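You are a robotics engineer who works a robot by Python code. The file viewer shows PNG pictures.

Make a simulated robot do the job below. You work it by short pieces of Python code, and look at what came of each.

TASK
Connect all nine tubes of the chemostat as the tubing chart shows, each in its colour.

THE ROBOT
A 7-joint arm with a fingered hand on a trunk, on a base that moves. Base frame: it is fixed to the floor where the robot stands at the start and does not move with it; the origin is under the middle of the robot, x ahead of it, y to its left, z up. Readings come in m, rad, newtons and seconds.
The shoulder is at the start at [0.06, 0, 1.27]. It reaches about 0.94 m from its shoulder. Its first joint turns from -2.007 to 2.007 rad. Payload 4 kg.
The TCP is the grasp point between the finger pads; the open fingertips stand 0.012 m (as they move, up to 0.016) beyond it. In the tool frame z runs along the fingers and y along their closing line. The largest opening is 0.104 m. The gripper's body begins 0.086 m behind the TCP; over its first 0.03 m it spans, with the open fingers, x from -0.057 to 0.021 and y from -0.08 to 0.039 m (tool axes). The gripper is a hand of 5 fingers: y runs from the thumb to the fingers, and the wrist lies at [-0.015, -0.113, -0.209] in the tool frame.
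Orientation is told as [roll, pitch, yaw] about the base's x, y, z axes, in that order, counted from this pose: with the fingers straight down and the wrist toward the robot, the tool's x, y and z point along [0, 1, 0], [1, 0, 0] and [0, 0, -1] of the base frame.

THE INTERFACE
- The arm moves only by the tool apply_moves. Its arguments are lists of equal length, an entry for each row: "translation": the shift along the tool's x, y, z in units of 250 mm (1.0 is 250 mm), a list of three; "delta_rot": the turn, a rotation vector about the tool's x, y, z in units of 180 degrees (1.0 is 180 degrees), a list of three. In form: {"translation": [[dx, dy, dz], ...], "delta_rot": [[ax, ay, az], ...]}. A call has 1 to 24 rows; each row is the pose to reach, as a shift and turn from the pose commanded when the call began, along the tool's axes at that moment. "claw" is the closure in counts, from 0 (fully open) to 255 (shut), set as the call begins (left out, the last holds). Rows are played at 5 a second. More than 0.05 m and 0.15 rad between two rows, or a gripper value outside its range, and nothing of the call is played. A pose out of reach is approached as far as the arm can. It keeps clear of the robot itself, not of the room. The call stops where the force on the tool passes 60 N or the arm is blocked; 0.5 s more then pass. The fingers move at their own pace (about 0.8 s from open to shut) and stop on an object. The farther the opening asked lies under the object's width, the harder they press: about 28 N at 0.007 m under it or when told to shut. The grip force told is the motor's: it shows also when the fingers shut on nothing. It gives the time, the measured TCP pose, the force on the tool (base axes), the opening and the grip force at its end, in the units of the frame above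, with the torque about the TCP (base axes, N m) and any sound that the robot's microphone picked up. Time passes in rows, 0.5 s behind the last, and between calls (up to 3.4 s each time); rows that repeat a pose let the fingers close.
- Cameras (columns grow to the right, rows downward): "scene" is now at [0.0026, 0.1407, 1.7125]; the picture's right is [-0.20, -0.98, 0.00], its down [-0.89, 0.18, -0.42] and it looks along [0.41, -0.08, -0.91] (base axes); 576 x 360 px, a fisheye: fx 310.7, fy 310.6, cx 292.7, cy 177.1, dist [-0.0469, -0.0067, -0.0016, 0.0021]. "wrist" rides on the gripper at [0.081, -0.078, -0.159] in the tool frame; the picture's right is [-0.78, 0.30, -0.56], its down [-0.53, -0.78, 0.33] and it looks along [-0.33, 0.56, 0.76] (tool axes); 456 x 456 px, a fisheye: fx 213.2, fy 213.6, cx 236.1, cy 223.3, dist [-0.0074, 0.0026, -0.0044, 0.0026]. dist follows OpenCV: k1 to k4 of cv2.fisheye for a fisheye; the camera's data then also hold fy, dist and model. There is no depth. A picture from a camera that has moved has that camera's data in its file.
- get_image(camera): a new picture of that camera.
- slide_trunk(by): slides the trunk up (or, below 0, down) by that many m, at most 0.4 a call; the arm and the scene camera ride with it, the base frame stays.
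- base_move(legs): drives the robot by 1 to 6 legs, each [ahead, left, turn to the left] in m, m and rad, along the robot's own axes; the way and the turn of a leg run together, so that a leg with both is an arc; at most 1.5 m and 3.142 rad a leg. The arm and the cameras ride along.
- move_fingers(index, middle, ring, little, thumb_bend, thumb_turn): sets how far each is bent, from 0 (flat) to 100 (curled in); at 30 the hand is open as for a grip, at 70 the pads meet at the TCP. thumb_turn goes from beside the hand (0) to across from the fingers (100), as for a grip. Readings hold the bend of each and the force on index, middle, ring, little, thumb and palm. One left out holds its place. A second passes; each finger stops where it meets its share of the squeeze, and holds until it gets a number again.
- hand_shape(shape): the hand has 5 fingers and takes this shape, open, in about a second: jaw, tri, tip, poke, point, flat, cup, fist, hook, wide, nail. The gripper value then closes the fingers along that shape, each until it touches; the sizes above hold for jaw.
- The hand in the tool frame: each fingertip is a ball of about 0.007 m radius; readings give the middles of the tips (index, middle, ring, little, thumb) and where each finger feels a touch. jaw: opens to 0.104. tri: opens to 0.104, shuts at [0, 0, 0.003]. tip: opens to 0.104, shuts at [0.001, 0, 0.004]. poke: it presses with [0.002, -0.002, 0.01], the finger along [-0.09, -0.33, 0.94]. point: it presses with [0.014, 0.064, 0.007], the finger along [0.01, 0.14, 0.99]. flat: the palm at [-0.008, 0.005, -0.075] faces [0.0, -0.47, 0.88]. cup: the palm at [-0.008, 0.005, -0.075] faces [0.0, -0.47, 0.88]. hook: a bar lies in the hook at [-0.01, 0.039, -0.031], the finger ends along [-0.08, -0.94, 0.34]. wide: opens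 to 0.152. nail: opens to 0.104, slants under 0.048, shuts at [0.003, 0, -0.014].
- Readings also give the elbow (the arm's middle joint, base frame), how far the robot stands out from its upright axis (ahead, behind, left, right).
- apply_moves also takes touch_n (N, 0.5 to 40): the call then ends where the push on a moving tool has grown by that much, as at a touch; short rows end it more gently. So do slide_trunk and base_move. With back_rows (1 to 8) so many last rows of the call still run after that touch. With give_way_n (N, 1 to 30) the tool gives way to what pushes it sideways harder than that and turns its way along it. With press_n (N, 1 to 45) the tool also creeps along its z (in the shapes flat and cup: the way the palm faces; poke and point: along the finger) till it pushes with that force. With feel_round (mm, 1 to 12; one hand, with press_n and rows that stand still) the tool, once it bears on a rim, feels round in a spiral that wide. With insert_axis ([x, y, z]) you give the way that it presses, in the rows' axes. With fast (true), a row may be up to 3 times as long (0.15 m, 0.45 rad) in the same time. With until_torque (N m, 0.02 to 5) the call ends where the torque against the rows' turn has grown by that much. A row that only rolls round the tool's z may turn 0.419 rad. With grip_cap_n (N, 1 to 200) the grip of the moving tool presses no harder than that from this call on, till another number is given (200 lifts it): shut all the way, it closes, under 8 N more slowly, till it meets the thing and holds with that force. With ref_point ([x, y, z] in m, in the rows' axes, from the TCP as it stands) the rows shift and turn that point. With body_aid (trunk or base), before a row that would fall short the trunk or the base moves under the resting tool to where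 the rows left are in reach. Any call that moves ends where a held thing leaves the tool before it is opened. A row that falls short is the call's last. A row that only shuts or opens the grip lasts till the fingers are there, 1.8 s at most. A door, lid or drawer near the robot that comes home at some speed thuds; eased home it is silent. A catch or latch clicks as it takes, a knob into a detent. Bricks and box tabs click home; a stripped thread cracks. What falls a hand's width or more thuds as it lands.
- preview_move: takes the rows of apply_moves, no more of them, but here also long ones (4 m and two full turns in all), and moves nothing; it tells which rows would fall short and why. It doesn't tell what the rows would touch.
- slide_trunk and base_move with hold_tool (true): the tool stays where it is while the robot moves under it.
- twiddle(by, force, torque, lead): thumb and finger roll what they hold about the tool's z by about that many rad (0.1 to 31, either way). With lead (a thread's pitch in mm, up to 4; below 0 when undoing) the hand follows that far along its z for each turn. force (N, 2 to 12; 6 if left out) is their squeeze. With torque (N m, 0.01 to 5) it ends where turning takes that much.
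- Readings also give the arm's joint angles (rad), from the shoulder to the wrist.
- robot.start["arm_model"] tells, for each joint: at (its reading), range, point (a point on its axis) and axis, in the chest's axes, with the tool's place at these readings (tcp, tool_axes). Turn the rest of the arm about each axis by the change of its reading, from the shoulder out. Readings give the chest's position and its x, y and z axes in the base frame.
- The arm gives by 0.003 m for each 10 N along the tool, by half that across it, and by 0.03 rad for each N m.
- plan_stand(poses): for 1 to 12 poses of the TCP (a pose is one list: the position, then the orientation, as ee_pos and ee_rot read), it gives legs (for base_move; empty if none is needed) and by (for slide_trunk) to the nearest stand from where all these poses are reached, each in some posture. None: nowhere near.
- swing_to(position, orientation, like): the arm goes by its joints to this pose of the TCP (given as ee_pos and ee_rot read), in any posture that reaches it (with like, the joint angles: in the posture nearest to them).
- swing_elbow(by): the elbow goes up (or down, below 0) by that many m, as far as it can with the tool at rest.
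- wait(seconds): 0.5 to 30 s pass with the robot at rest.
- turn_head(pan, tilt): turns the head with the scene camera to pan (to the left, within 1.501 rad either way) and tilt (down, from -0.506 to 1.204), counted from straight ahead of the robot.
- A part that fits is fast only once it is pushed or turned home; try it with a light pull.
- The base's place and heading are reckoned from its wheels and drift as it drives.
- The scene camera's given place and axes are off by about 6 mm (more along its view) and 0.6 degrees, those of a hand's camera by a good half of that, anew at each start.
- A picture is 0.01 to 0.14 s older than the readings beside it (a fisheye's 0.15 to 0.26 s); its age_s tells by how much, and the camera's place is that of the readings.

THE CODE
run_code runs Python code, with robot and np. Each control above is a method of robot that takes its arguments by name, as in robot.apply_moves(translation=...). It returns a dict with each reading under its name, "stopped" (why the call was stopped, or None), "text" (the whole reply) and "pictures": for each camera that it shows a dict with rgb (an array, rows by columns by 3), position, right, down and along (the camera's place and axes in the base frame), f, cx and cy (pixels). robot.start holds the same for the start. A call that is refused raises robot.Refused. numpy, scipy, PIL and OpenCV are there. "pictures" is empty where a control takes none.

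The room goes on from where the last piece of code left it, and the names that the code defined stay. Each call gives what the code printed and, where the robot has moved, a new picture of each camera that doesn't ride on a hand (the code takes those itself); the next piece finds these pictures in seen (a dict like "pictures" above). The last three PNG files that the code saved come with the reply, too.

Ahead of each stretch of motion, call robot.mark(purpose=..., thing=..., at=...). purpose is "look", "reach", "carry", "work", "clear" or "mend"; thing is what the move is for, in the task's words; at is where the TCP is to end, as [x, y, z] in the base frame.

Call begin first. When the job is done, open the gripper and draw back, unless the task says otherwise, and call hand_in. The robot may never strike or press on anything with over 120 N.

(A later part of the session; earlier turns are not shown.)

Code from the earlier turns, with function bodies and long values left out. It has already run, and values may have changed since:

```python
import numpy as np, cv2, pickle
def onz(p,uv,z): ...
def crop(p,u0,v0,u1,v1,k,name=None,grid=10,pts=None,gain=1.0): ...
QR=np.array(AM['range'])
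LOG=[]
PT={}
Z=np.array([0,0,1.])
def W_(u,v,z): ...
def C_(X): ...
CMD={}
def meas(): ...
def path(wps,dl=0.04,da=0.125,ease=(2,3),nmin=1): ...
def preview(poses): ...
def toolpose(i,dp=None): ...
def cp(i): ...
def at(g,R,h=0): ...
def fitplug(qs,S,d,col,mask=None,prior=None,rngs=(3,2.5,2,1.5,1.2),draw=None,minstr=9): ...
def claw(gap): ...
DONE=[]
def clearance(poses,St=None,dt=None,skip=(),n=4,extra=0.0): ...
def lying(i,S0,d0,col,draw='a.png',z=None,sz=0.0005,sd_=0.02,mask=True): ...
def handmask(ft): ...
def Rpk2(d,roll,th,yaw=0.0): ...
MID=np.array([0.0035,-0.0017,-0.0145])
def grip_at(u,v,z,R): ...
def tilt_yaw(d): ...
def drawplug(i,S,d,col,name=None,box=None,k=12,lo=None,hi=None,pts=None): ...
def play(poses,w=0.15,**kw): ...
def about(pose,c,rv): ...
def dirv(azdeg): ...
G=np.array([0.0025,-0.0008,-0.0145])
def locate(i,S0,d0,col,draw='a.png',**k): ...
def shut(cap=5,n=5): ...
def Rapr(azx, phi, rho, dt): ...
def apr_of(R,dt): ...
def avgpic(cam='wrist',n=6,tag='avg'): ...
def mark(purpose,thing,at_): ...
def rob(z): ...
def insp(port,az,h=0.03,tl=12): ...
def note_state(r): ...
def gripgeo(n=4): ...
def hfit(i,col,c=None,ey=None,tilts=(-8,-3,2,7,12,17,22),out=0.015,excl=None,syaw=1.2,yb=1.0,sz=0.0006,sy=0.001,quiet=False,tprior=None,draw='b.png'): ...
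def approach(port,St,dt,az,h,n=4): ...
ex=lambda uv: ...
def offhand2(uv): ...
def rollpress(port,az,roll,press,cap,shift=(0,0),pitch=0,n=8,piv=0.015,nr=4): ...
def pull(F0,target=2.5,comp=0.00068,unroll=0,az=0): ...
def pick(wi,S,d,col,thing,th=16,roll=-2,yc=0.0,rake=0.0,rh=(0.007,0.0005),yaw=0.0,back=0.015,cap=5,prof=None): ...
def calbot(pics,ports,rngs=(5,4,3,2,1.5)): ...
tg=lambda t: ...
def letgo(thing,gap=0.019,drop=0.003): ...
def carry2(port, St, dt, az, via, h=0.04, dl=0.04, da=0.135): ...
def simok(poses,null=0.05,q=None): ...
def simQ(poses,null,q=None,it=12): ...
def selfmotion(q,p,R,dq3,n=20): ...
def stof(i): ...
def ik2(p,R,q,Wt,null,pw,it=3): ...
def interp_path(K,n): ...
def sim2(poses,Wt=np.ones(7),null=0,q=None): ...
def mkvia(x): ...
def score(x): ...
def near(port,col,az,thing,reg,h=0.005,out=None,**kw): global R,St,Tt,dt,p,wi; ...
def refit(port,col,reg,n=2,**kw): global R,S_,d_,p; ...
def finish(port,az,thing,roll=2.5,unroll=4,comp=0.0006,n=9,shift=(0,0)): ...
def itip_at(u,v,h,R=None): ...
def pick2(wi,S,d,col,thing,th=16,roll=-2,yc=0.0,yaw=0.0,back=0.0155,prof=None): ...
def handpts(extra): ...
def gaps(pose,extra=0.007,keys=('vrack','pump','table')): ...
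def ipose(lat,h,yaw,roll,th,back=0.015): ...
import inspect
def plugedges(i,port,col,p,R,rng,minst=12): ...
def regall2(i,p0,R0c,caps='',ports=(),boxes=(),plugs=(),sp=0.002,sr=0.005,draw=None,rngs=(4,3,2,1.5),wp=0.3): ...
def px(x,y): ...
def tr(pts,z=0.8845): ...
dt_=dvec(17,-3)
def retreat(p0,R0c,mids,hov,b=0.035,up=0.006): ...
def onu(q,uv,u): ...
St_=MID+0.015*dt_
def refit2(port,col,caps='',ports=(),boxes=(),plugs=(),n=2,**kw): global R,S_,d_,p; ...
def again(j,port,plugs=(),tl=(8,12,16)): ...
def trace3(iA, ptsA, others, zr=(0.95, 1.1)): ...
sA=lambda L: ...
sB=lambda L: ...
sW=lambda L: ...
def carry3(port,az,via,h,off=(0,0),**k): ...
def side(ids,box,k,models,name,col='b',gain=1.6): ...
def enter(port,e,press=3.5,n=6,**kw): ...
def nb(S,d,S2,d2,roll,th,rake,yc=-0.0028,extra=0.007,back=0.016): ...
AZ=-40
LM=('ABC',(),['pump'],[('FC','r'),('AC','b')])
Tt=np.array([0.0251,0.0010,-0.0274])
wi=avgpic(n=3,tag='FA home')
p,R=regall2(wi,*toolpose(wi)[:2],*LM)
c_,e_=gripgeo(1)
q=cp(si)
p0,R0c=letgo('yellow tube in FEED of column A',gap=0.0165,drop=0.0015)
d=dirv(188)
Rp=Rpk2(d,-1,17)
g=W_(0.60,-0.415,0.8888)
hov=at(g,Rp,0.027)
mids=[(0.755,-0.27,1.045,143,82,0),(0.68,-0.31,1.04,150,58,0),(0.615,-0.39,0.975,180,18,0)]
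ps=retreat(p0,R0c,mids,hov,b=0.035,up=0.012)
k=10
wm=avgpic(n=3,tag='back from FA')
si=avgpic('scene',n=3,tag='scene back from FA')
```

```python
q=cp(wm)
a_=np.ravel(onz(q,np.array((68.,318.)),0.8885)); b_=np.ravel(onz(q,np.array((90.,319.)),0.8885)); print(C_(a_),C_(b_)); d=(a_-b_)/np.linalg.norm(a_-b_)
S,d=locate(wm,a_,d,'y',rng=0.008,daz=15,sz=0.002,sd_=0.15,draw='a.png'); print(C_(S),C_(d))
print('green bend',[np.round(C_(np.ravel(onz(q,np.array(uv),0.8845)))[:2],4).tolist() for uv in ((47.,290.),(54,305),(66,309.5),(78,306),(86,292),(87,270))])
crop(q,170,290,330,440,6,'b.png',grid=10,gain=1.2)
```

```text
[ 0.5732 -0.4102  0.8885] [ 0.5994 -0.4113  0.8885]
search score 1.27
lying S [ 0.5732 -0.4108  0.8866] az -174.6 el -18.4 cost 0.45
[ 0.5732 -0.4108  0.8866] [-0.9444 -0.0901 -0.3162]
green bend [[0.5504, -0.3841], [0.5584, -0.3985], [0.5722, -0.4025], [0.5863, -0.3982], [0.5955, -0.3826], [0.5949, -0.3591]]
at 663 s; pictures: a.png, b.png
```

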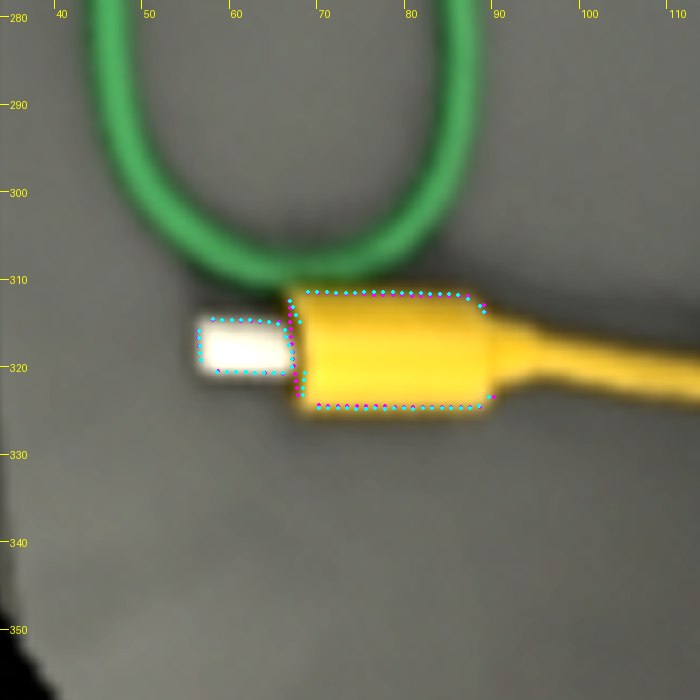

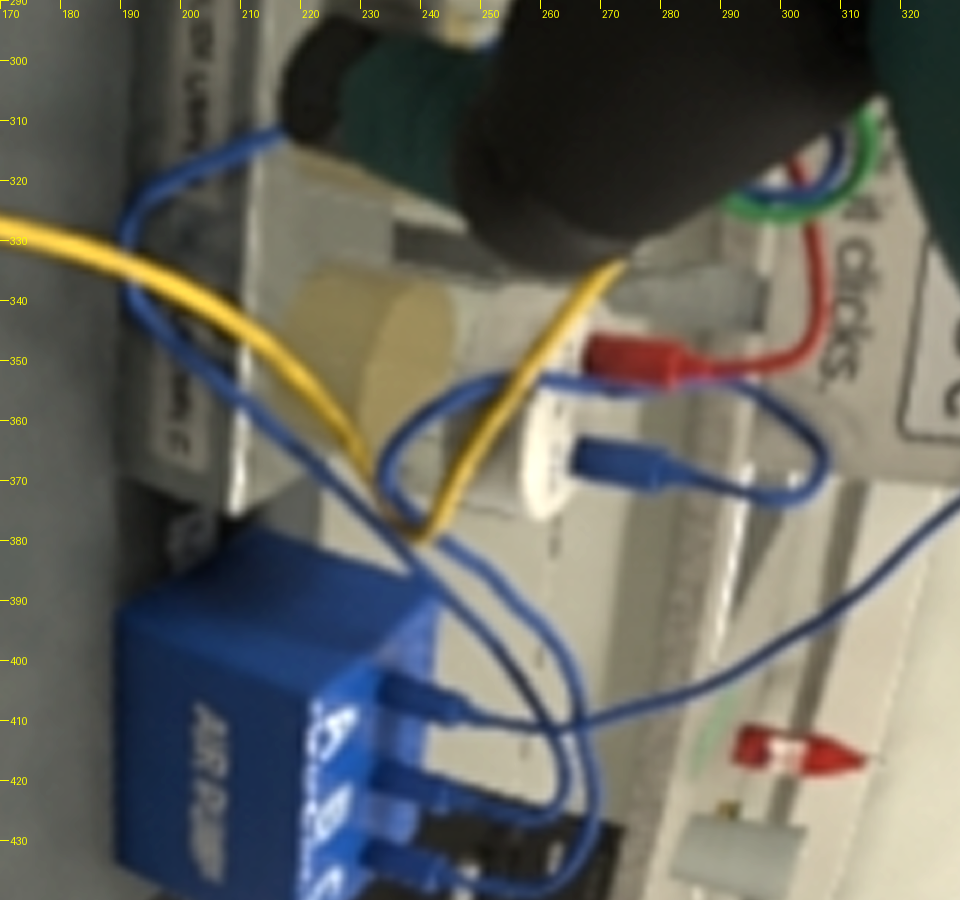

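```python
S,d=lying(wm,S,d,'y',draw=None,z=0.8885,sz=0.0004,sd_=0.3); print(C_(S),C_(d))
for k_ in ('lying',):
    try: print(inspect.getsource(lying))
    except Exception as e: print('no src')
print('G',G,'MID',MID)
dh=d*[1,1,0]/np.linalg.norm(d*[1,1,0]); el=np.degrees(np.arcsin(d[2])); print('el',el)
Rp=Rpk2(dh,-2,19+el); g=S-0.016*d
hov=at(g-0.001*Rp[:,1]*[1,1,0],Rp,0.026); print(np.round(apr_of(Rp,dt_),1))
ps=path([grip_at(0.61,-0.39,0.975,Rapr(178,26,0,dt_)),hov],ease=(1,3)); print(len(ps)); clearance(ps,n=4); Q,e=sim2(ps); print(np.round(Q[::2],2),e); pv=preview(ps)
```

```text
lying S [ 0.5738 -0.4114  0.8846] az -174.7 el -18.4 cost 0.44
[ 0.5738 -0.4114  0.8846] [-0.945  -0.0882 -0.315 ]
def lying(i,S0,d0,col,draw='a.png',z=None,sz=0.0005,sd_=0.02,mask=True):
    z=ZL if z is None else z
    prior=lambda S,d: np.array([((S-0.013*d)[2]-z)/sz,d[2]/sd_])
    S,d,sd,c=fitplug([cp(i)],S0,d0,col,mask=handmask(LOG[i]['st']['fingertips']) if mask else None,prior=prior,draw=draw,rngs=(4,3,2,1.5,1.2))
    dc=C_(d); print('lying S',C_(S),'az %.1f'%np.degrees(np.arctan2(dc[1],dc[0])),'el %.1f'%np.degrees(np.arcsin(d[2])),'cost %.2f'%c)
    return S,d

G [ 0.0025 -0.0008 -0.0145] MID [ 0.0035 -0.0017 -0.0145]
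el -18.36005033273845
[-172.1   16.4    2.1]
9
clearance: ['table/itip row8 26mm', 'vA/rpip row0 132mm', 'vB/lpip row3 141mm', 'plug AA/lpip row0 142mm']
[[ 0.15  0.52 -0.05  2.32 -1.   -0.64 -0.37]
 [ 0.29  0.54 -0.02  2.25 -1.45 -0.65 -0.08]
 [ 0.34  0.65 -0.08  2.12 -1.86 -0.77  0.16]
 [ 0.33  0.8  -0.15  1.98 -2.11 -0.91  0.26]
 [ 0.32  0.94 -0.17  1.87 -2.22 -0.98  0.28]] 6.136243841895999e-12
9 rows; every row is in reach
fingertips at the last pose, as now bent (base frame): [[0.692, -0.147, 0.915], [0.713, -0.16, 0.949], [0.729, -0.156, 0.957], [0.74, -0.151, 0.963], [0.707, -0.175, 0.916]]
at 663 s; pictures: scene
```

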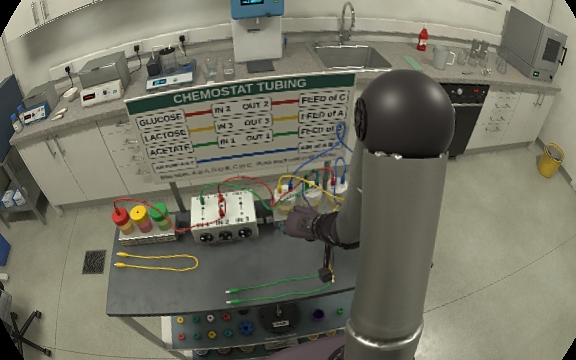

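```python
S,d=lying(wm,S,d,'y',draw=None,z=0.8926,sz=0.0004,sd_=0.3)
dh=d*[1,1,0]/np.linalg.norm(d*[1,1,0]); Rp=Rpk2(dh,-2,19+el); g=S-0.016*d
hov=at(g-0.001*Rp[:,1]*[1,1,0],Rp,0.026)
ps=path([grip_at(0.61,-0.39,0.975,Rapr(178,26,0,dt_)),hov],ease=(1,3))
mark('reach','yellow tube',at(g,Rp)[0])
r=play(ps,w=0.7,claw=claw(0.018))
wi=avgpic(n=4,tag='hover y2a'); crop(cp(wi),0,0,456,456,2,'w.png')
S1,d1=lying(wi,S,d,'y',draw='a.png',z=0.8926,sz=0.002,sd_=0.5)
S2,d2,sd,c=fitplug([cp(wm),cp(wi)],S1,d1,'y',rngs=(3,2,1.5,1.2)); print('stereo',C_(S2),C_(d2),np.degrees(np.arcsin(d2[2])),c)
```

```text
lying S [ 0.573  -0.4104  0.8879] az -173.3 el -21.7 cost 0.37
t 665.6 uvz [ 0.5899 -0.4103  0.9063] F(uvz) [ 0.7 -0.3 -0.6] w 0.018 g 0.2 ff [0.0, 0.0, 0.0, 0.0, 0.1, 0.0] q [ 0.3   0.96 -0.2   1.85 -2.24 -1.01  0.27] stop None []
   err mm [-0.2 -2.3  1. ] mrad [ 5.9  1.9 -1.6]
lying S [ 0.5743 -0.4131  0.8903] az 166.9 el -20.1 cost 0.35
stereo [ 0.5741 -0.4116  0.8873] [-0.9774  0.1262 -0.1694] -9.755705656360114 0.7010325720744655
at 666 s; pictures: scene, w.png, a.png
```

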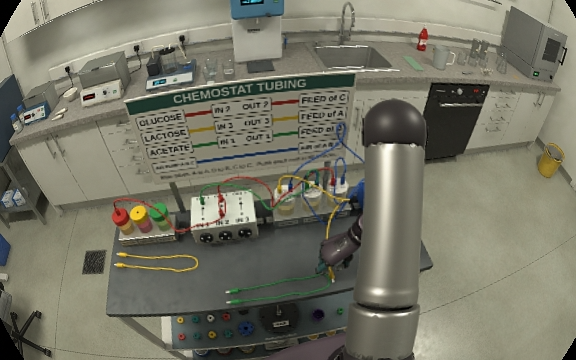

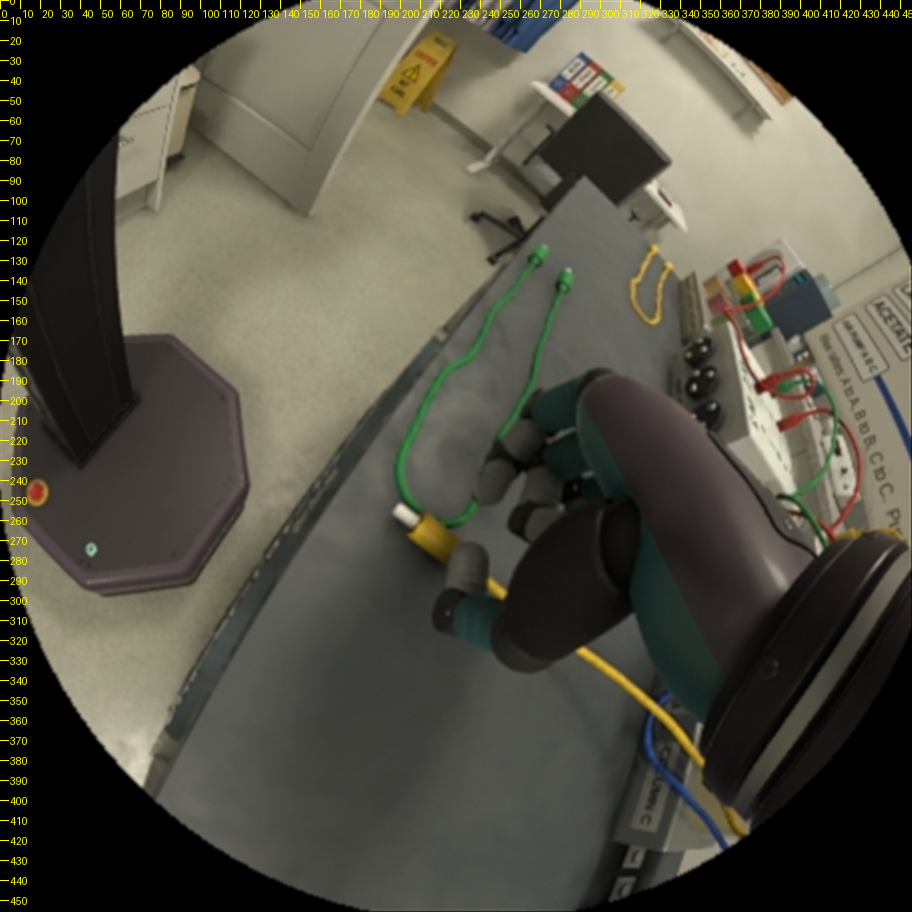

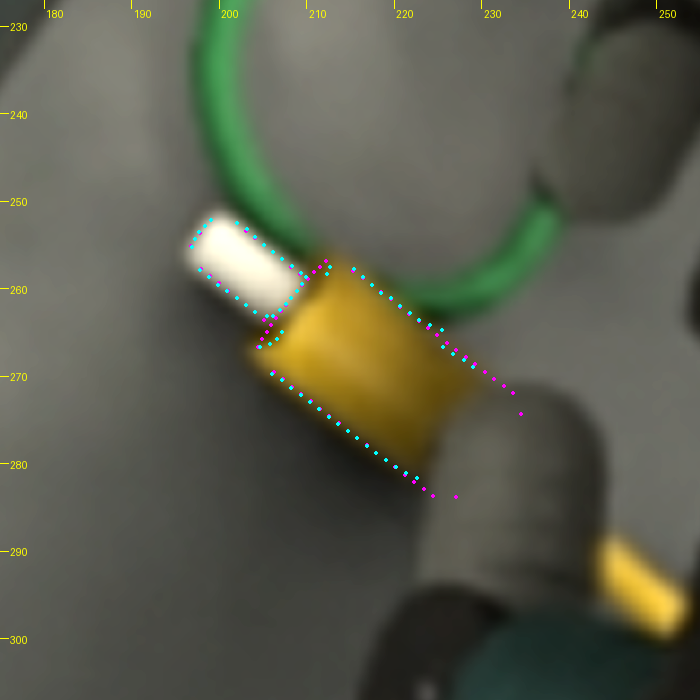

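```python
def fitfixed(i,S0,d,col):
    z=0.882+0.0067*np.sqrt(1-d[2]**2)
    pr=lambda S,dd: np.r_[(S[2]-z)/0.0002,(dd-d)/0.002]
    S,dd,sd,c=fitplug([cp(i)],S0,d,col,mask=handmask(LOG[i]['st']['fingertips']),prior=pr,rngs=(3,2,1.5,1.2)); return S,c
best=[]
for el_ in (-4,-7,-10,-13,-16):
    row=[]
    for az_ in (170,173,176,179):
        dd=np.cos(np.radians(el_))*dirv(az_)+np.sin(np.radians(el_))*Z
        Sa,ca=fitfixed(wm,S2,dd,'y'); Sb,cb=fitfixed(wi,S2,dd,'y'); row.append('%.2f+%.2f'%(ca,cb)); best.append((ca+cb,el_,az_,Sa,Sb,dd))
    print(el_,row)
c,el,az_,Sa,Sb,dd=min(best,key=lambda x:x[0]); print(el,az_,C_(Sa),C_(Sb))
drawplug(wi,Sb@np.eye(3),dd,'y','a.png') if False else None
print('green',[np.round(C_(np.ravel(onz(cp(wi),np.array(uv),0.8845)))[:2],4).tolist() for uv in ((200.,240.),(207,254),(224,261.5),(232,259),(238,251))])
```

```text
-4 ['0.78+1.16', '0.98+0.65', '1.14+0.43', '0.58+0.83']
-7 ['0.79+1.00', '0.90+0.53', '1.20+0.65', '0.77+1.07']
-10 ['0.95+0.70', '0.94+0.46', '1.15+0.91', '1.00+1.02']
-13 ['0.89+0.49', '0.98+0.65', '1.04+1.15', '1.16+0.88']
-16 ['0.83+0.43', '0.86+0.89', '0.90+1.16', '1.31+0.86']
-16 170 [ 0.5721 -0.4115  0.8884] [ 0.5745 -0.4123  0.8885]
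green [[0.5583, -0.3971], [0.5709, -0.4045], [0.5893, -0.4], [0.5957, -0.3923], [0.598, -0.3803]]
at 666 s; pictures: none, as the robot has not moved
```

```python
best=[]
for el_ in (1,-1,-3,-5,-7):
    row=[]
    for az_ in (175,176.5,178,179.5,181):
        dd=np.cos(np.radians(el_))*dirv(az_)+np.sin(np.radians(el_))*Z
        Sa,ca=fitfixed(wm,S2,dd,'y'); Sb,cb=fitfixed(wi,S2,dd,'y'); row.append('%.2f+%.2f'%(ca,cb)); best.append((ca+cb,el_,az_,Sa,Sb,dd))
    print(el_,row)
c,el,az_,Sa,Sb,dd=min(best,key=lambda x:x[0]); print(el,az_,C_(Sa),C_(Sb))
def fitdraw(i,S0,d,col,name):
    pr=lambda S,dd: np.r_[(S-S0)/0.0002,(dd-d)/0.002]
    fitplug([cp(i)],S0,d,col,mask=handmask(LOG[i]['st']['fingertips']),prior=pr,rngs=(1.5,),draw=name)
fitdraw(wm,Sa,dd,'y','a.png'); fitdraw(wi,Sb,dd,'y','b.png')
```

```text
1 ['1.04+0.73', '0.73+0.36', '0.41+0.23', '0.42+0.42', '0.60+0.69']
-1 ['1.15+0.57', '0.85+0.36', '0.57+0.42', '0.41+0.65', '0.56+0.90']
-3 ['1.21+0.40', '0.98+0.38', '0.68+0.55', '0.47+0.86', '0.48+1.04']
-5 ['1.17+0.44', '1.09+0.55', '0.84+0.74', '0.53+0.99', '0.42+1.07']
-7 ['1.00+0.53', '1.22+0.70', '0.98+0.94', '0.66+1.04', '0.43+0.89']
1 178 [ 0.5729 -0.4101  0.8887] [ 0.5729 -0.4124  0.8888]
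at 666 s; pictures: a.png, b.png
```

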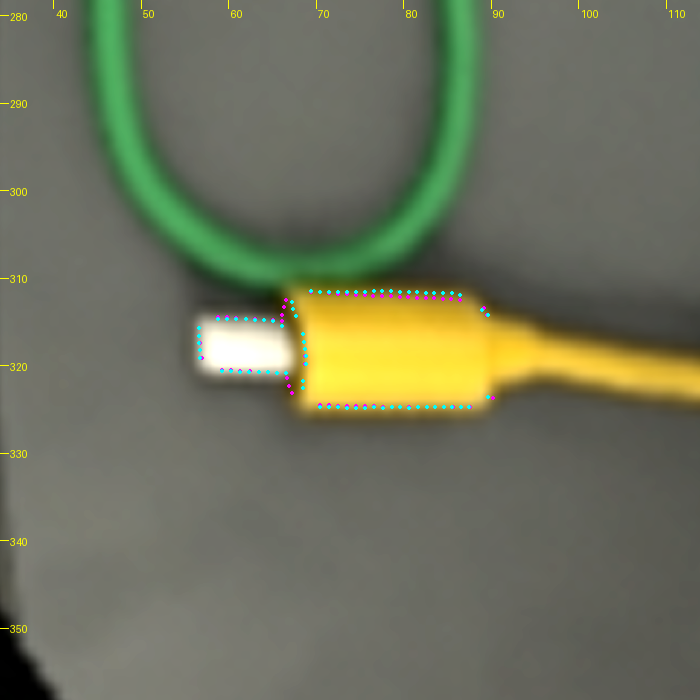

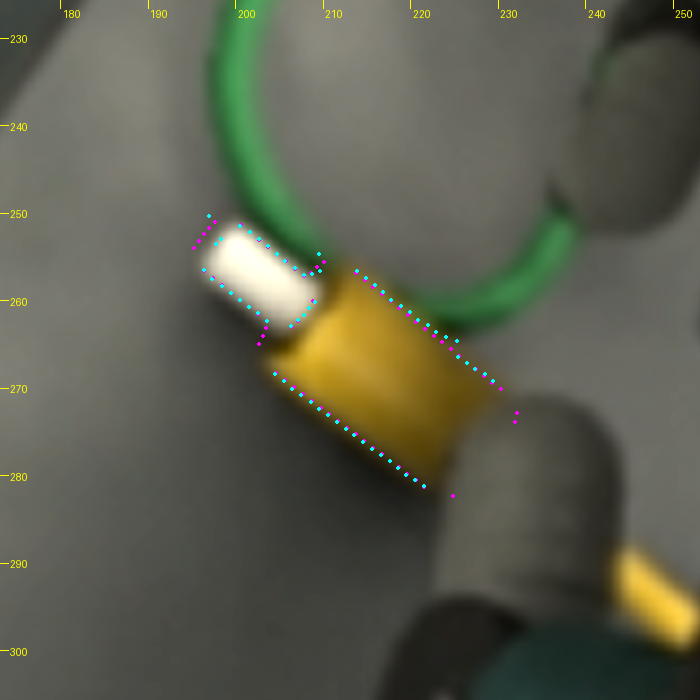

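```python
S=W_(0.5736,-0.4124,0.8888); d=dirv(178)
prof=[(0.028,0),(0.0235,0),(0.019,0),(0.015,0),(0.010,0.0005),(0.0068,0.002),(0.0063,0.006),(0.006,0.010),(0.0052,0.013),(0.003,0.014),(0.001,0.014),(0.0,0.014),(-0.001,0.014),(-0.002,0.014),(-0.003,0.014)]
res=pick2(wi,S,d,'y','yellow tube',th=17,roll=-1.5,yc=-0.0028,back=0.016,prof=prof)
if res: wi,St,dt=res; print(np.round(St*1000,1),tilt_yaw(dt))
crop(LOG[-1],170,200,290,320,7,'w.png')
```

```text
clearance: ['vC/wrist row14 109mm', 'vrack/palm row14 116mm', 'air/wrist row14 117mm']
t 669.3 uvz [ 0.5872 -0.4268  0.8731] F(uvz) [-0.5 -1.2  0.8] w 0.0187 g 0.2 ff [0.0, 0.0, 0.0, 0.0, 0.0, 0.0] q [ 0.25  1.13 -0.28  1.65 -2.29 -1.16  0.61] stop stopped in row 15: the force on the tool changed by as much as was asked; the commanded pose now lies on the row's line, as far along as the tool got ["stopped in row 15: the force on the tool changed by as much as was asked; the commanded pose now lies on the row's line, as far along as the tool got"]
pinch centre off goal mm [ 0.   1.7 -1.1] None
search score 1.28
lying S [ 0.5776 -0.4271  0.8865] az 178.7 el -10.3 cost 0.74
out 10.7
NOT closing
at 669 s; pictures: scene, a.png, w.png
```

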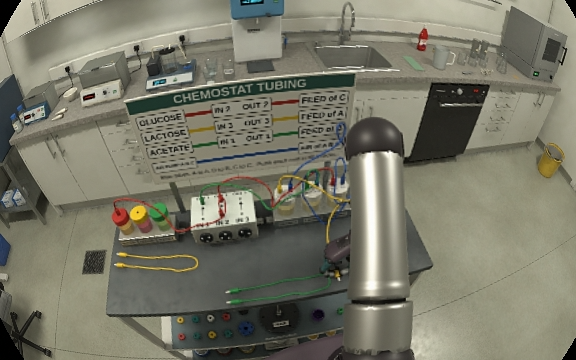

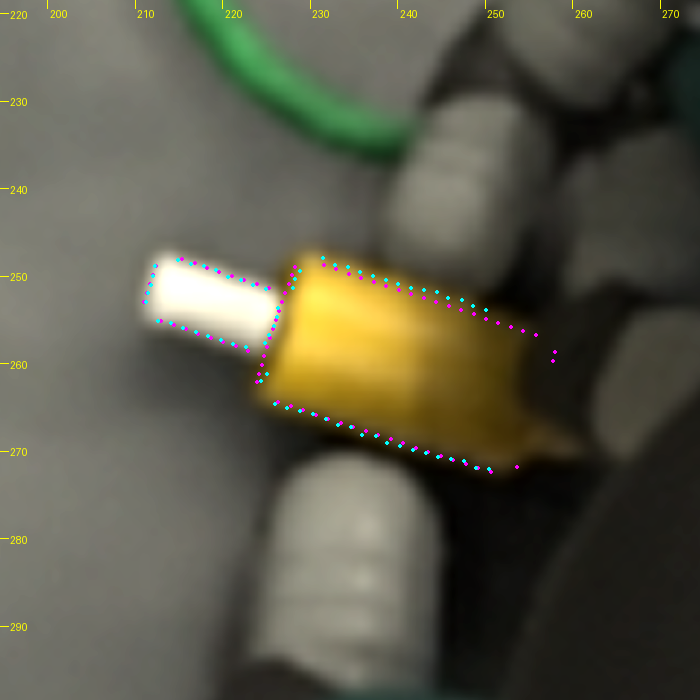

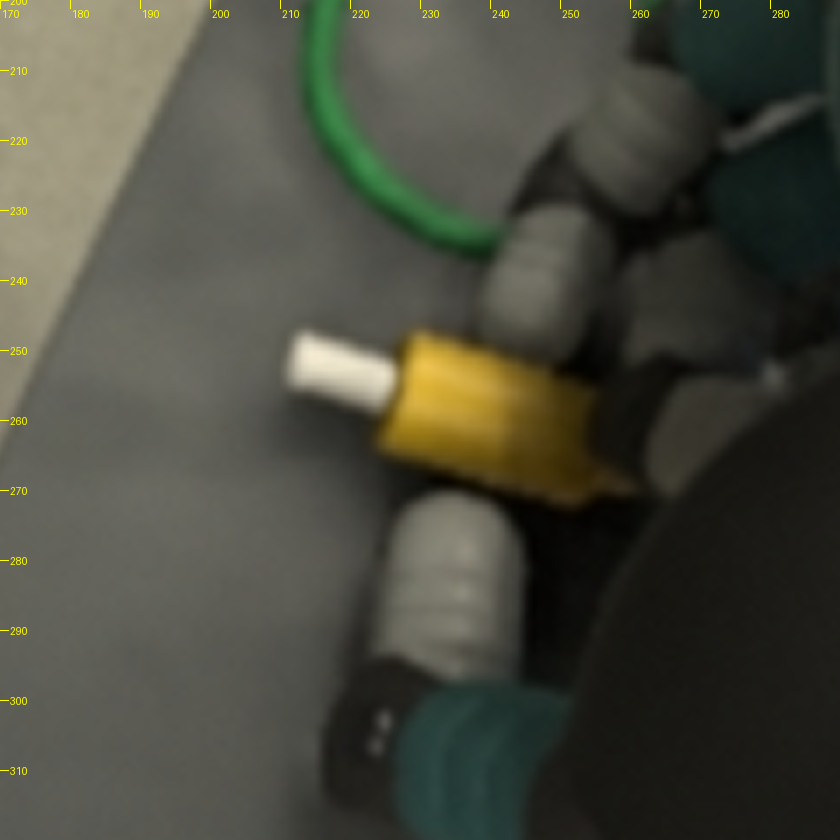

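```python
i=len(LOG)-1; pp,RR=toolpose(i)[:2]
S3,d3=lying(i,W_(0.5776,-0.4271,0.8885),dirv(183),'y',draw=None,sz=0.0003,sd_=0.015)
dh=d3*[1,1,0]/np.linalg.norm(d3*[1,1,0]); out=(S3-pp-RR@MID)@dh; print('out',out*1000,'lateral',(S3-out*dh-pp-RR@G)@np.cross(Z,dh)*1000)
dyaw=np.arctan2(np.cross(dirv(178),dh)@Z,dirv(178)@dh); print(np.degrees(dyaw))
ps0=(CMD['p'].copy(),CMD['R'].copy()); c_=ps0[0]+ps0[1]@G; sh=-(0.016-out)*dh; poses=[]
for f,h in ((0.15,0.002),(0.7,0.002),(1,0.001),(1,0.0)):
    a_,b_=about(ps0,c_,0.8*dyaw*f*Z); poses.append((a_+f*sh+h*Z,b_))
r=play(poses,w=0)
r=shut(5); wi=avgpic(n=2,tag='shut y2a'); c_,e_=gripgeo(1); print('contact middle',np.round(c_*1000,1))
St,dt=hfit(wi,'y',c_,e_,tilts=(17,21),out=0.016,tprior=(19,3),syaw=2.5); print(np.round(St*1000,1),np.round((St-((St-c_)@dt)*dt)*1000,1))
```

```text
lying S [ 0.578  -0.428   0.8884] az -176.5 el -0.2 cost 0.84
out 10.093288366344659 lateral -0.7310016193761225
5.508228442416878
t 670.9 uvz [ 0.5935 -0.4275  0.8736] F(uvz) [-0.4 -0.   1. ] w 0.0184 g 0.1 ff [0.1, 0.0, 0.0, 0.1, 0.1, 0.0] q [ 0.22  1.14 -0.29  1.61 -2.34 -1.19  0.6 ] stop None []
   err mm [0.5 0.8 0.5] mrad [-1.6  0.7  2.9]
t 672.5 uvz [ 0.5938 -0.4254  0.8743] F(uvz) [ 1.7 -0.   2.2] w 0.0098 g 4.9 ff [3.9, 0.0, 0.1, 0.0, 3.8, 0.0] q [ 0.22  1.15 -0.29  1.61 -2.33 -1.19  0.6 ] stop None ['mean force: [-0.14, 0.65, 2.41]', 'touch: [[0.0029, 0.0062, -0.0139], -, -, -, [0.0018, -0.0082, -0.0137]]']
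[0.0035, 0.0107, -0.0144] [0.0019, -0.0127, -0.0155] [[0.0029, 0.0062, -0.0139], None, None, None, [0.0018, -0.0082, -0.0137]]
contact middle [  2.3  -1.  -13.8]
  start 17: tilt 21.0 yaw -2.8 out 16.5 tip [29.1 -3.3 -3.4] prior [ 0.3 -0.9  0.3  0.7] score 0.76
  start 21: tilt 20.9 yaw -2.8 out 16.4 tip [29.1 -3.3 -3.5] prior [ 0.3 -1.   0.3  0.6] score 0.72
best tilt 20.9 yaw -2.8 tip [29.1 -3.3 -3.5] score 0.72
[17.9 -2.7 -7.8] [  2.3  -1.9 -13.7]
at 673 s; pictures: scene, b.png
```

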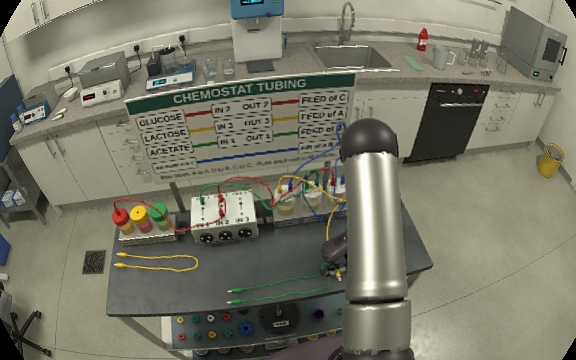

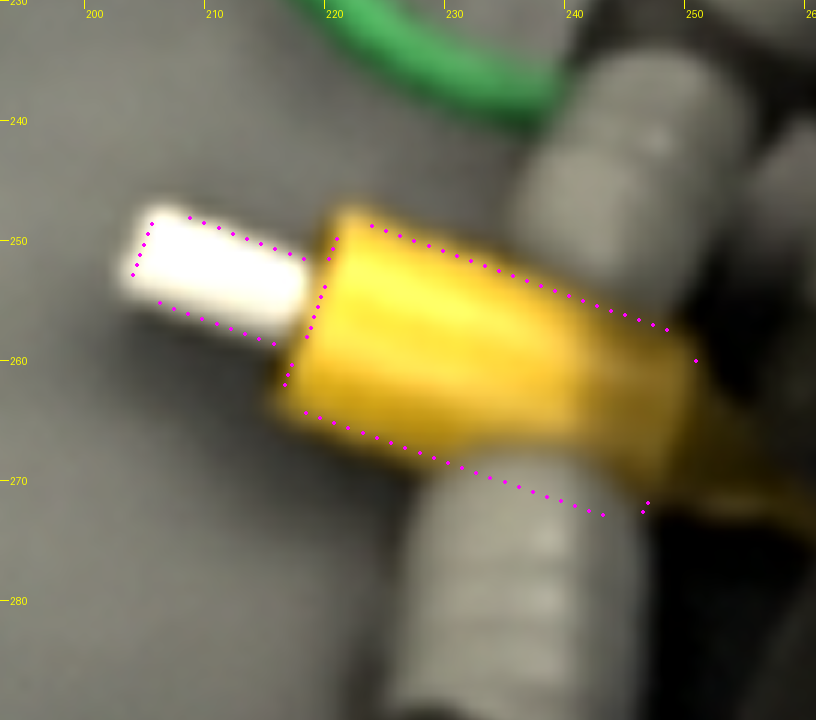

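```python
si=avgpic('scene',n=3,tag='scene y2a held'); crop(cp(si),185,160,305,250,9,'a.png',grid=10,gain=1.0)
iF=[j for j,l in enumerate(LOG) if l.get('tag')=='FA home'][-1]; iH=[j for j,l in enumerate(LOG) if l.get('tag')=='hover y2a'][-1]
crop(cp(iH),350,160,440,280,8,'b.png',grid=10,gain=1.0); crop(cp(wm),230,110,330,220,8,'w.png',grid=10,gain=1.0)
```

```text
at 673 s; pictures: a.png, b.png, w.png
```

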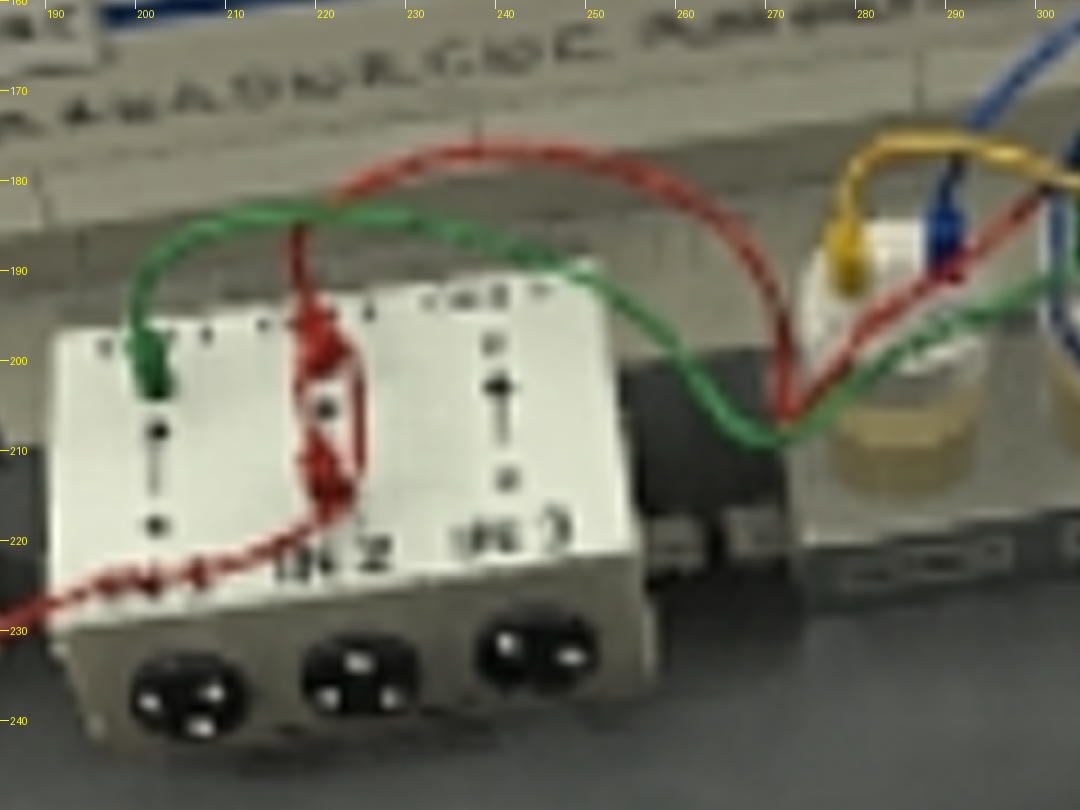

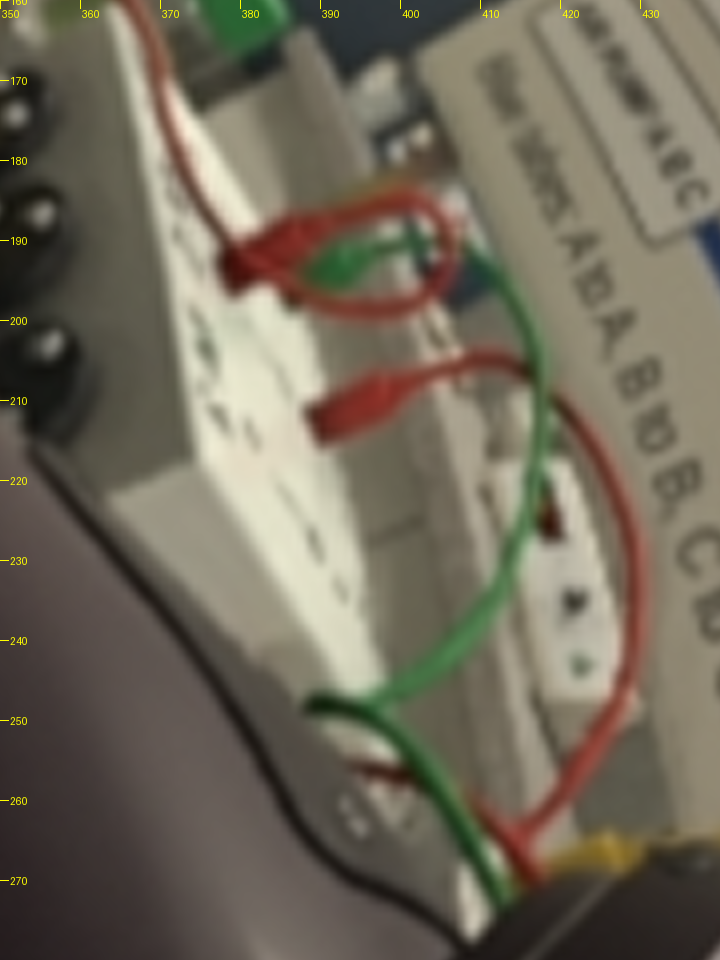

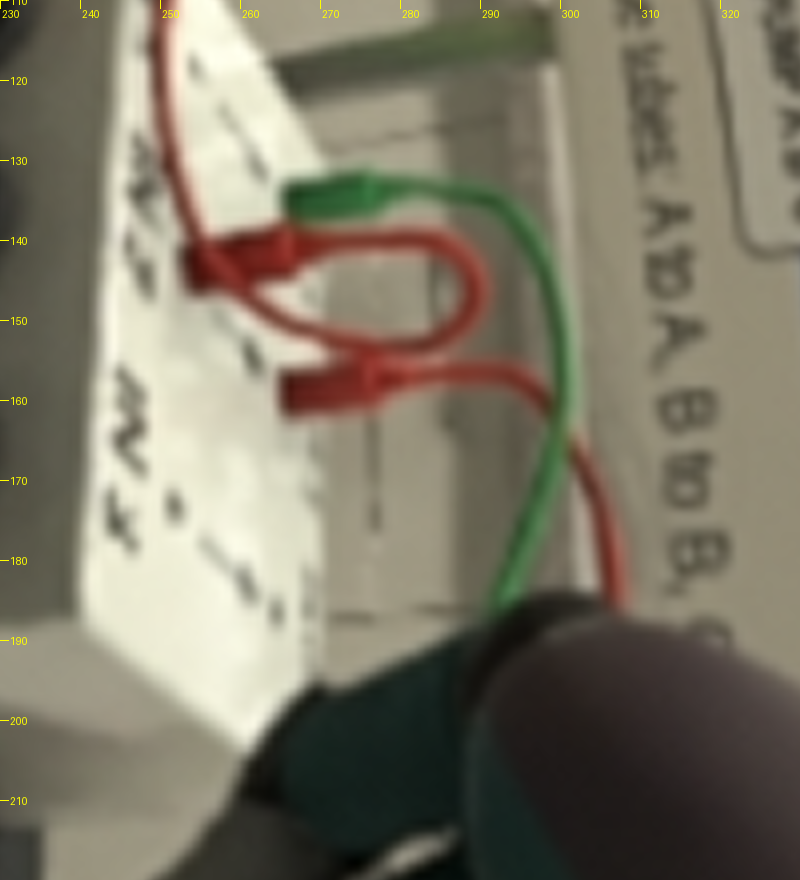

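```python
sA=lambda L:[(185+x/9,160+y/9) for x,y in L]; sB=lambda L:[(350+x/8,160+y/8) for x,y in L]
print('green'); TG=trace3(si,sA([(200,228),(280,211),(360,213),(440,228),(500,246),(570,270),(640,317),(700,378),(760,437)]),{iH:sB([(360,250),(420,238),(480,255),(520,310),(543,390),(538,480),(515,565),(475,635),(420,680),(370,700),(315,708)])})
print('red'); TR=trace3(si,sA([(340,197),(420,160),(500,150),(580,160),(660,183),(730,228),(775,300)]),{iH:sB([(410,385),(470,360),(520,368),(570,415),(615,490),(640,580),(630,680),(590,755),(540,825),(500,850)])})
print(np.round(apr_of(CMD['R'],dt_),1),C_(CMD['p']))
for az in (0,8,15,22): print(az,end=' '); clearance([insp('OUT3',az,-0.012,15)],n=5)
```

```text
green
[ 0.869 -0.091  1.036] res 0.3
[ 0.871 -0.119  1.037] res 0.2
[ 0.869 -0.145  1.033] res 0.1
[ 0.922 -0.167  0.965] res 0.0
[ 0.894 -0.189  0.981] res 0.1
[ 0.86  -0.212  1.001] res 0.2
[ 0.838 -0.233  0.997] res 0.1
[ 0.821 -0.25   0.981] res 0.1
[ 0.797 -0.267  0.975] res 0.2
red
[ 0.872 -0.14   1.039] res 0.3
[ 0.878 -0.168  1.045] res 0.2
[ 0.877 -0.195  1.045] res 0.3
[ 0.872 -0.221  1.04 ] res 0.3
[ 0.892 -0.247  1.003] res 0.1
[ 0.862 -0.268  1.008] res 0.2
[ 0.794 -0.275  1.046] res 0.3
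[-174.6    0.1    2.4] [ 0.593  -0.4283  0.8731]
0 clearance: ['pump/itip row0 8mm', 'plug IN2/iprox row0 10mm', 'plug OUT2/imid row0 13mm', 'table/cam row0 38mm', 'chart/rdip row0 47mm']
8 clearance: ['pump/itip row0 8mm', 'plug IN2/iprox row0 13mm', 'plug OUT2/imid row0 18mm', 'vA/fl1 row0 37mm', 'table/cam row0 38mm']
15 clearance: ['pump/itip row0 8mm', 'plug IN2/iprox row0 18mm', 'plug OUT2/idip row0 23mm', 'vA/fl1 row0 23mm', 'plug FA/fl1 row0 32mm']
22 clearance: ['pump/itip row0 8mm', 'vA/fl1 row0 10mm', 'plug FA/fl1 row0 17mm', 'plug IN2/ipip row0 19mm', 'plug OUT2/idip row0 26mm']
at 673 s; pictures: none, as the robot has not moved
```

```python
AZ=12
via=[(0.06,0.594,-0.425,0.895,185.5,1,2),(0.2,0.598,-0.37,0.955,183,4,1),(0.42,0.615,-0.23,0.995,180,16,0),(0.62,0.68,-0.20,1.02,186,55,0),(0.84,0.785,-0.198,1.022,191,86,0)]
poses=carry3('OUT3',AZ,via,0.024,dl=0.042,da=0.135)
print(len(poses)); clearance(poses,St_,dt_,n=5); Q,e=sim2(poses); print(np.round(Q[::2],2),e); pv=preview(poses)
```

```text
start [-174.6    0.1    2.4] end mismatch 0.0 0.0
20
clearance: ['table/plug row0 13mm', 'pump/plugtip row19 24mm', 'plug IN2/ipip row18 26mm', 'plug OUT2/idip row19 28mm', 'chart/tprox row19 30mm']
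[[ 0.22  1.15 -0.29  1.61 -2.33 -1.19  0.6 ]
 [ 0.19  1.03 -0.3   1.69 -2.33 -1.19  0.62]
 [ 0.08  0.83 -0.27  1.85 -2.26 -1.11  0.7 ]
 [-0.06  0.71 -0.19  1.97 -2.12 -0.94  0.75]
 [-0.11  0.6  -0.08  2.07 -1.9  -0.73  0.57]
 [-0.05  0.56  0.03  2.16 -1.56 -0.62  0.08]
 [-0.02  0.6   0.06  2.2  -1.17 -0.7  -0.48]
 [-0.02  0.72  0.03  2.17 -0.95 -0.92 -0.88]
 [ 0.01  0.89  0.01  2.03 -0.9  -1.14 -1.11]
 [ 0.    1.01  0.02  1.78 -0.93 -1.12 -1.07]
 [-0.01  1.05  0.03  1.67 -0.95 -1.08 -1.02]] 1.9234256549280363e-11
20 rows; every row is in reach
fingertips at the last pose, as now bent (base frame): [[0.861, 0.163, 1.019], [0.839, 0.131, 1.043], [0.84, 0.126, 1.06], [0.839, 0.124, 1.072], [0.873, 0.143, 1.021]]
at 673 s; pictures: scene
```

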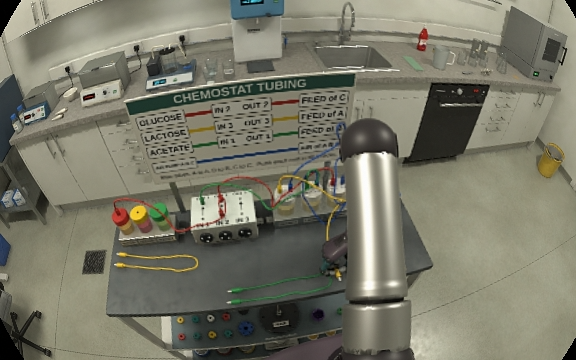

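```python
mark('carry','yellow tube to OUT 3',insp('OUT3',AZ,-0.012)[0])
r=play(poses,claw=255,grip_cap_n=13,w=0.7)
wi=avgpic(n=4,tag='over OUT3'); crop(cp(wi),0,0,456,456,2,'w.png')
if r['width']>0.003:
    St,dt=hfit(wi,'y',*gripgeo(2),tilts=(-20,-6,2,10,18,26,34))
    LM=('',(),['pump'],[('OUT2','r'),('IN2','r'),('OUT1','g')])
    p,R=regall2(wi,CMD['p'],CMD['R'],*LM,draw='a.png'); print('tip-port',C_(p+R@(St+0.012*dt)-PT['OUT3'])*1000,C_(R@dt))
```

```text
t 677.7 uvz [ 0.8727 -0.1738  1.0188] F(uvz) [-0.1 -0.4  0.5] w 0.0076 g 13.4 ff [10.5, 0.1, 0.0, 0.0, 11.2, 0.0] q [-0.05  1.04 -0.01  1.67 -0.92 -1.1  -1.  ] stop None ['touch: [[0.0026, 0.0062, -0.0116], -, -, -, [0.0023, -0.0074, -0.0124]]']
   err mm [-0.5  3.9 -0.4] mrad [-3.7  1.3  1.6]
  start -20: tilt -13.6 yaw 1.0 out 11.0 tip [ 24.8  -1.4 -17.6] prior [ 0.2 -0.1  0.5  0. ] score 1.55
  start -6: tilt -17.6 yaw 0.6 out 13.7 tip [ 27.   -2.3 -19.8] prior [-0.6  0.4 -0.1  0. ] score 1.78
  start 2: tilt 19.0 yaw -1.3 out 16.9 tip [29.6 -2.2 -2.5] prior [0.5 0.5 0.6 0. ] score 0.49
  start 10: tilt 18.8 yaw -1.4 out 16.9 tip [29.7 -2.3 -2.6] prior [0.4 0.5 0.5 0. ] score 0.51
  start 18: tilt 18.9 yaw -1.3 out 16.9 tip [29.6 -2.2 -2.6] prior [0.4 0.4 0.6 0. ] score 0.48
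  start 26: tilt 18.6 yaw -1.3 out 16.9 tip [29.7 -2.3 -2.7] prior [0.4 0.5 0.5 0. ] score 0.48
  start 34: tilt 19.1 yaw -1.2 out 16.9 tip [29.6 -2.2 -2.5] prior [0.5 0.4 0.6 0. ] score 0.49
best tilt 18.9 yaw -1.3 tip [29.6 -2.2 -2.6] score 0.48
regall2 shift [ 0.2  2.7 -2.4] mrad [-1.6 -2.4  6. ] sd [0.09 0.21 0.09] cost 0.75 n 202 {}
tip-port [ 3.3865  6.9973 19.843 ] [ 0.0265  0.0323 -0.9991]
at 678 s; pictures: scene, w.png, b.png, a.png
```

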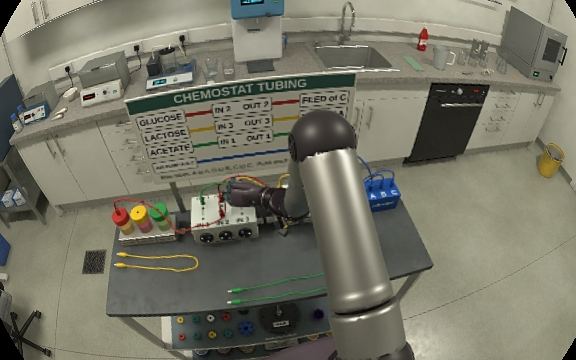

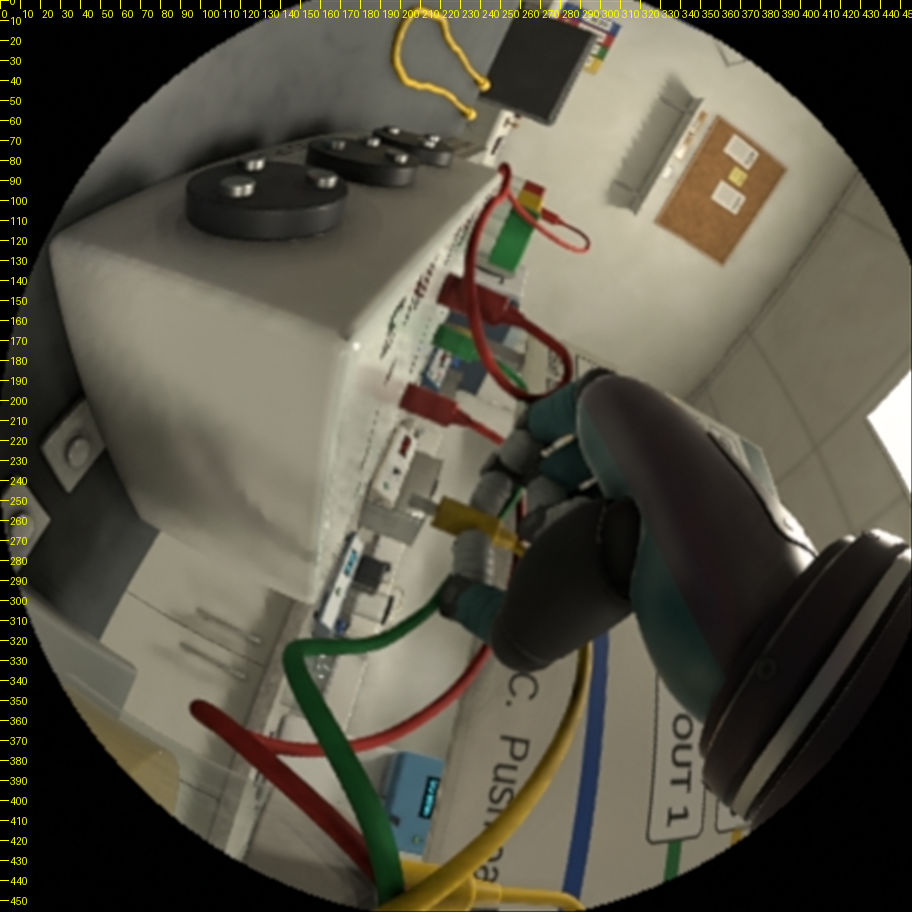

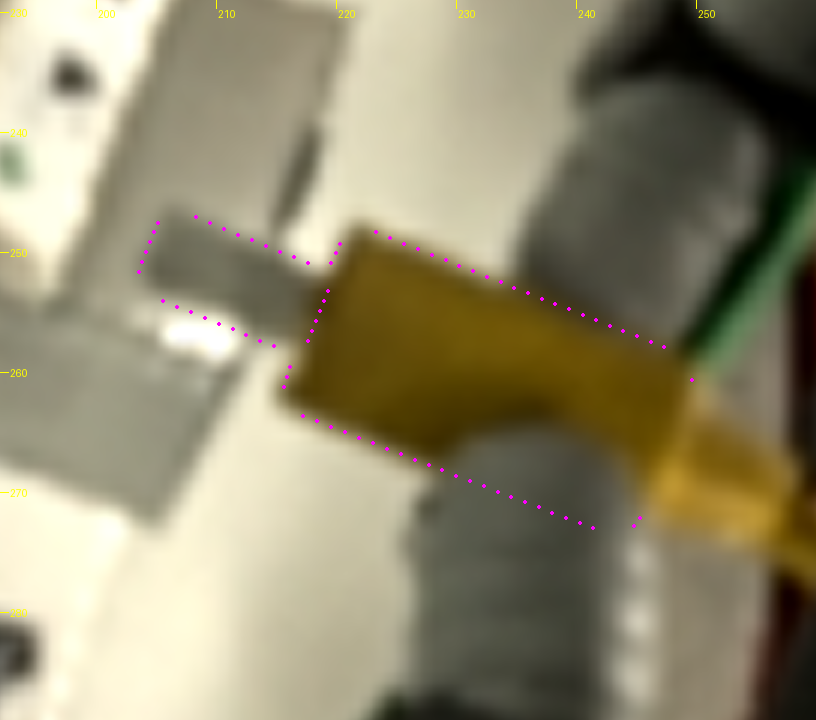

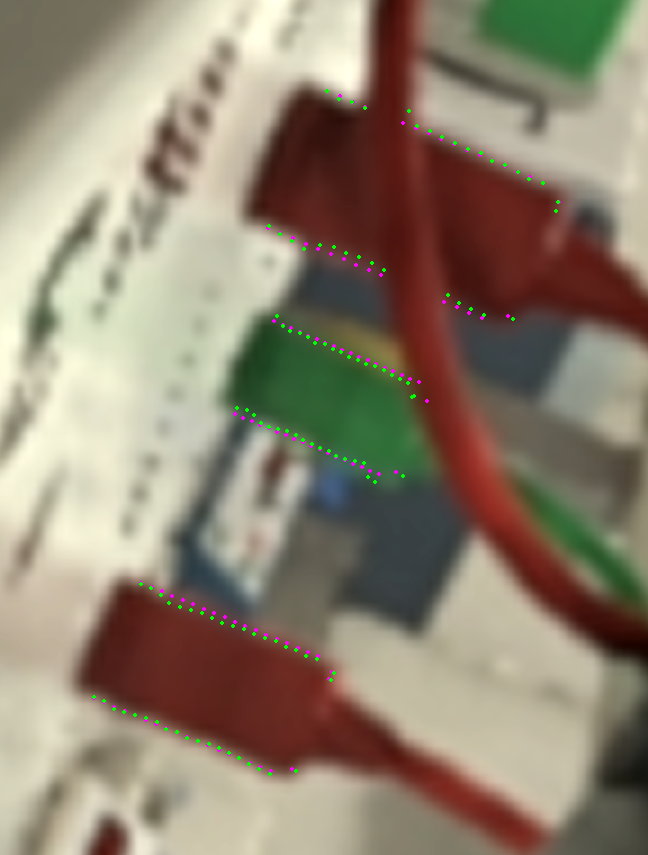

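```python
r=near('OUT3','y',AZ,'yellow tube into OUT 3',None)
refit2('OUT3','y',*LM)
print('first grip',np.round(C_(p+R@Tt-PT['OUT3'])*1000,1))
pa,Ra=regall2(wi,CMD['p'],CMD['R'],'',(),['pump']); print('box only',np.round(C_(pa+Ra@Tt-PT['OUT3'])*1000,1),'readings',np.round(C_(meas()[0]+meas()[1]@Tt-PT['OUT3'])*1000,1))
```

```text
clearance: ['pump/itip row5 10mm', 'plug IN2/iprox row5 15mm', 'plug OUT2/idip row0 22mm']
t 678.8 uvz [ 0.8699 -0.1804  1.0029] F(uvz) [-0.7  0.5 -0.4] w 0.0076 g 13.2 ff [10.9, 0.0, 0.0, 0.1, 11.2, 0.1] q [-0.05  1.06 -0.03  1.67 -0.95 -1.08 -1.  ] stop None ['touch: [[0.002, 0.0063, -0.0122], -, -, -, [0.0024, -0.0071, -0.0132]]']
   err mm [-0.4 -2.   1.6] mrad [ 0.5 -1.4  0. ]
regall2 shift [ 0.2 -1.8  1.8] mrad [  6.7 -14.7  10. ] sd [0.1  0.21 0.11] cost 0.83 n 206 {}
[  2.3  -0.5 -12.4] [-0.014  0.994  0.106]
  start 14: tilt 20.6 yaw 0.1 out 16.6 tip [29.1 -1.5 -1.6] prior [0.2 0.  0.4 0. ] score 0.53
  start 18: tilt 20.5 yaw 0.1 out 16.6 tip [29.1 -1.5 -1.6] prior [0.2 0.  0.4 0. ] score 0.51
  start 21: tilt 20.5 yaw 0.2 out 16.6 tip [29.1 -1.5 -1.6] prior [0.2 0.1 0.5 0. ] score 0.52
best tilt 20.5 yaw 0.1 tip [29.1 -1.5 -1.6] score 0.51
tip-port [ 1.5985 -0.8244  6.8062] [ 0.037   0.0357 -0.9987]
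first grip [ 0.7 -1.7  6.6]
regall2 shift [-0.2 -2.2  2.3] mrad [5.9 1.  0.2] sd [0.61 0.51 0.15] cost 0.98 n 97 {}
box only [-0.2 -2.1  7.3] readings [-0.4 -2.   6.6]
at 679 s; pictures: scene, w.png, a.png, b.png
```

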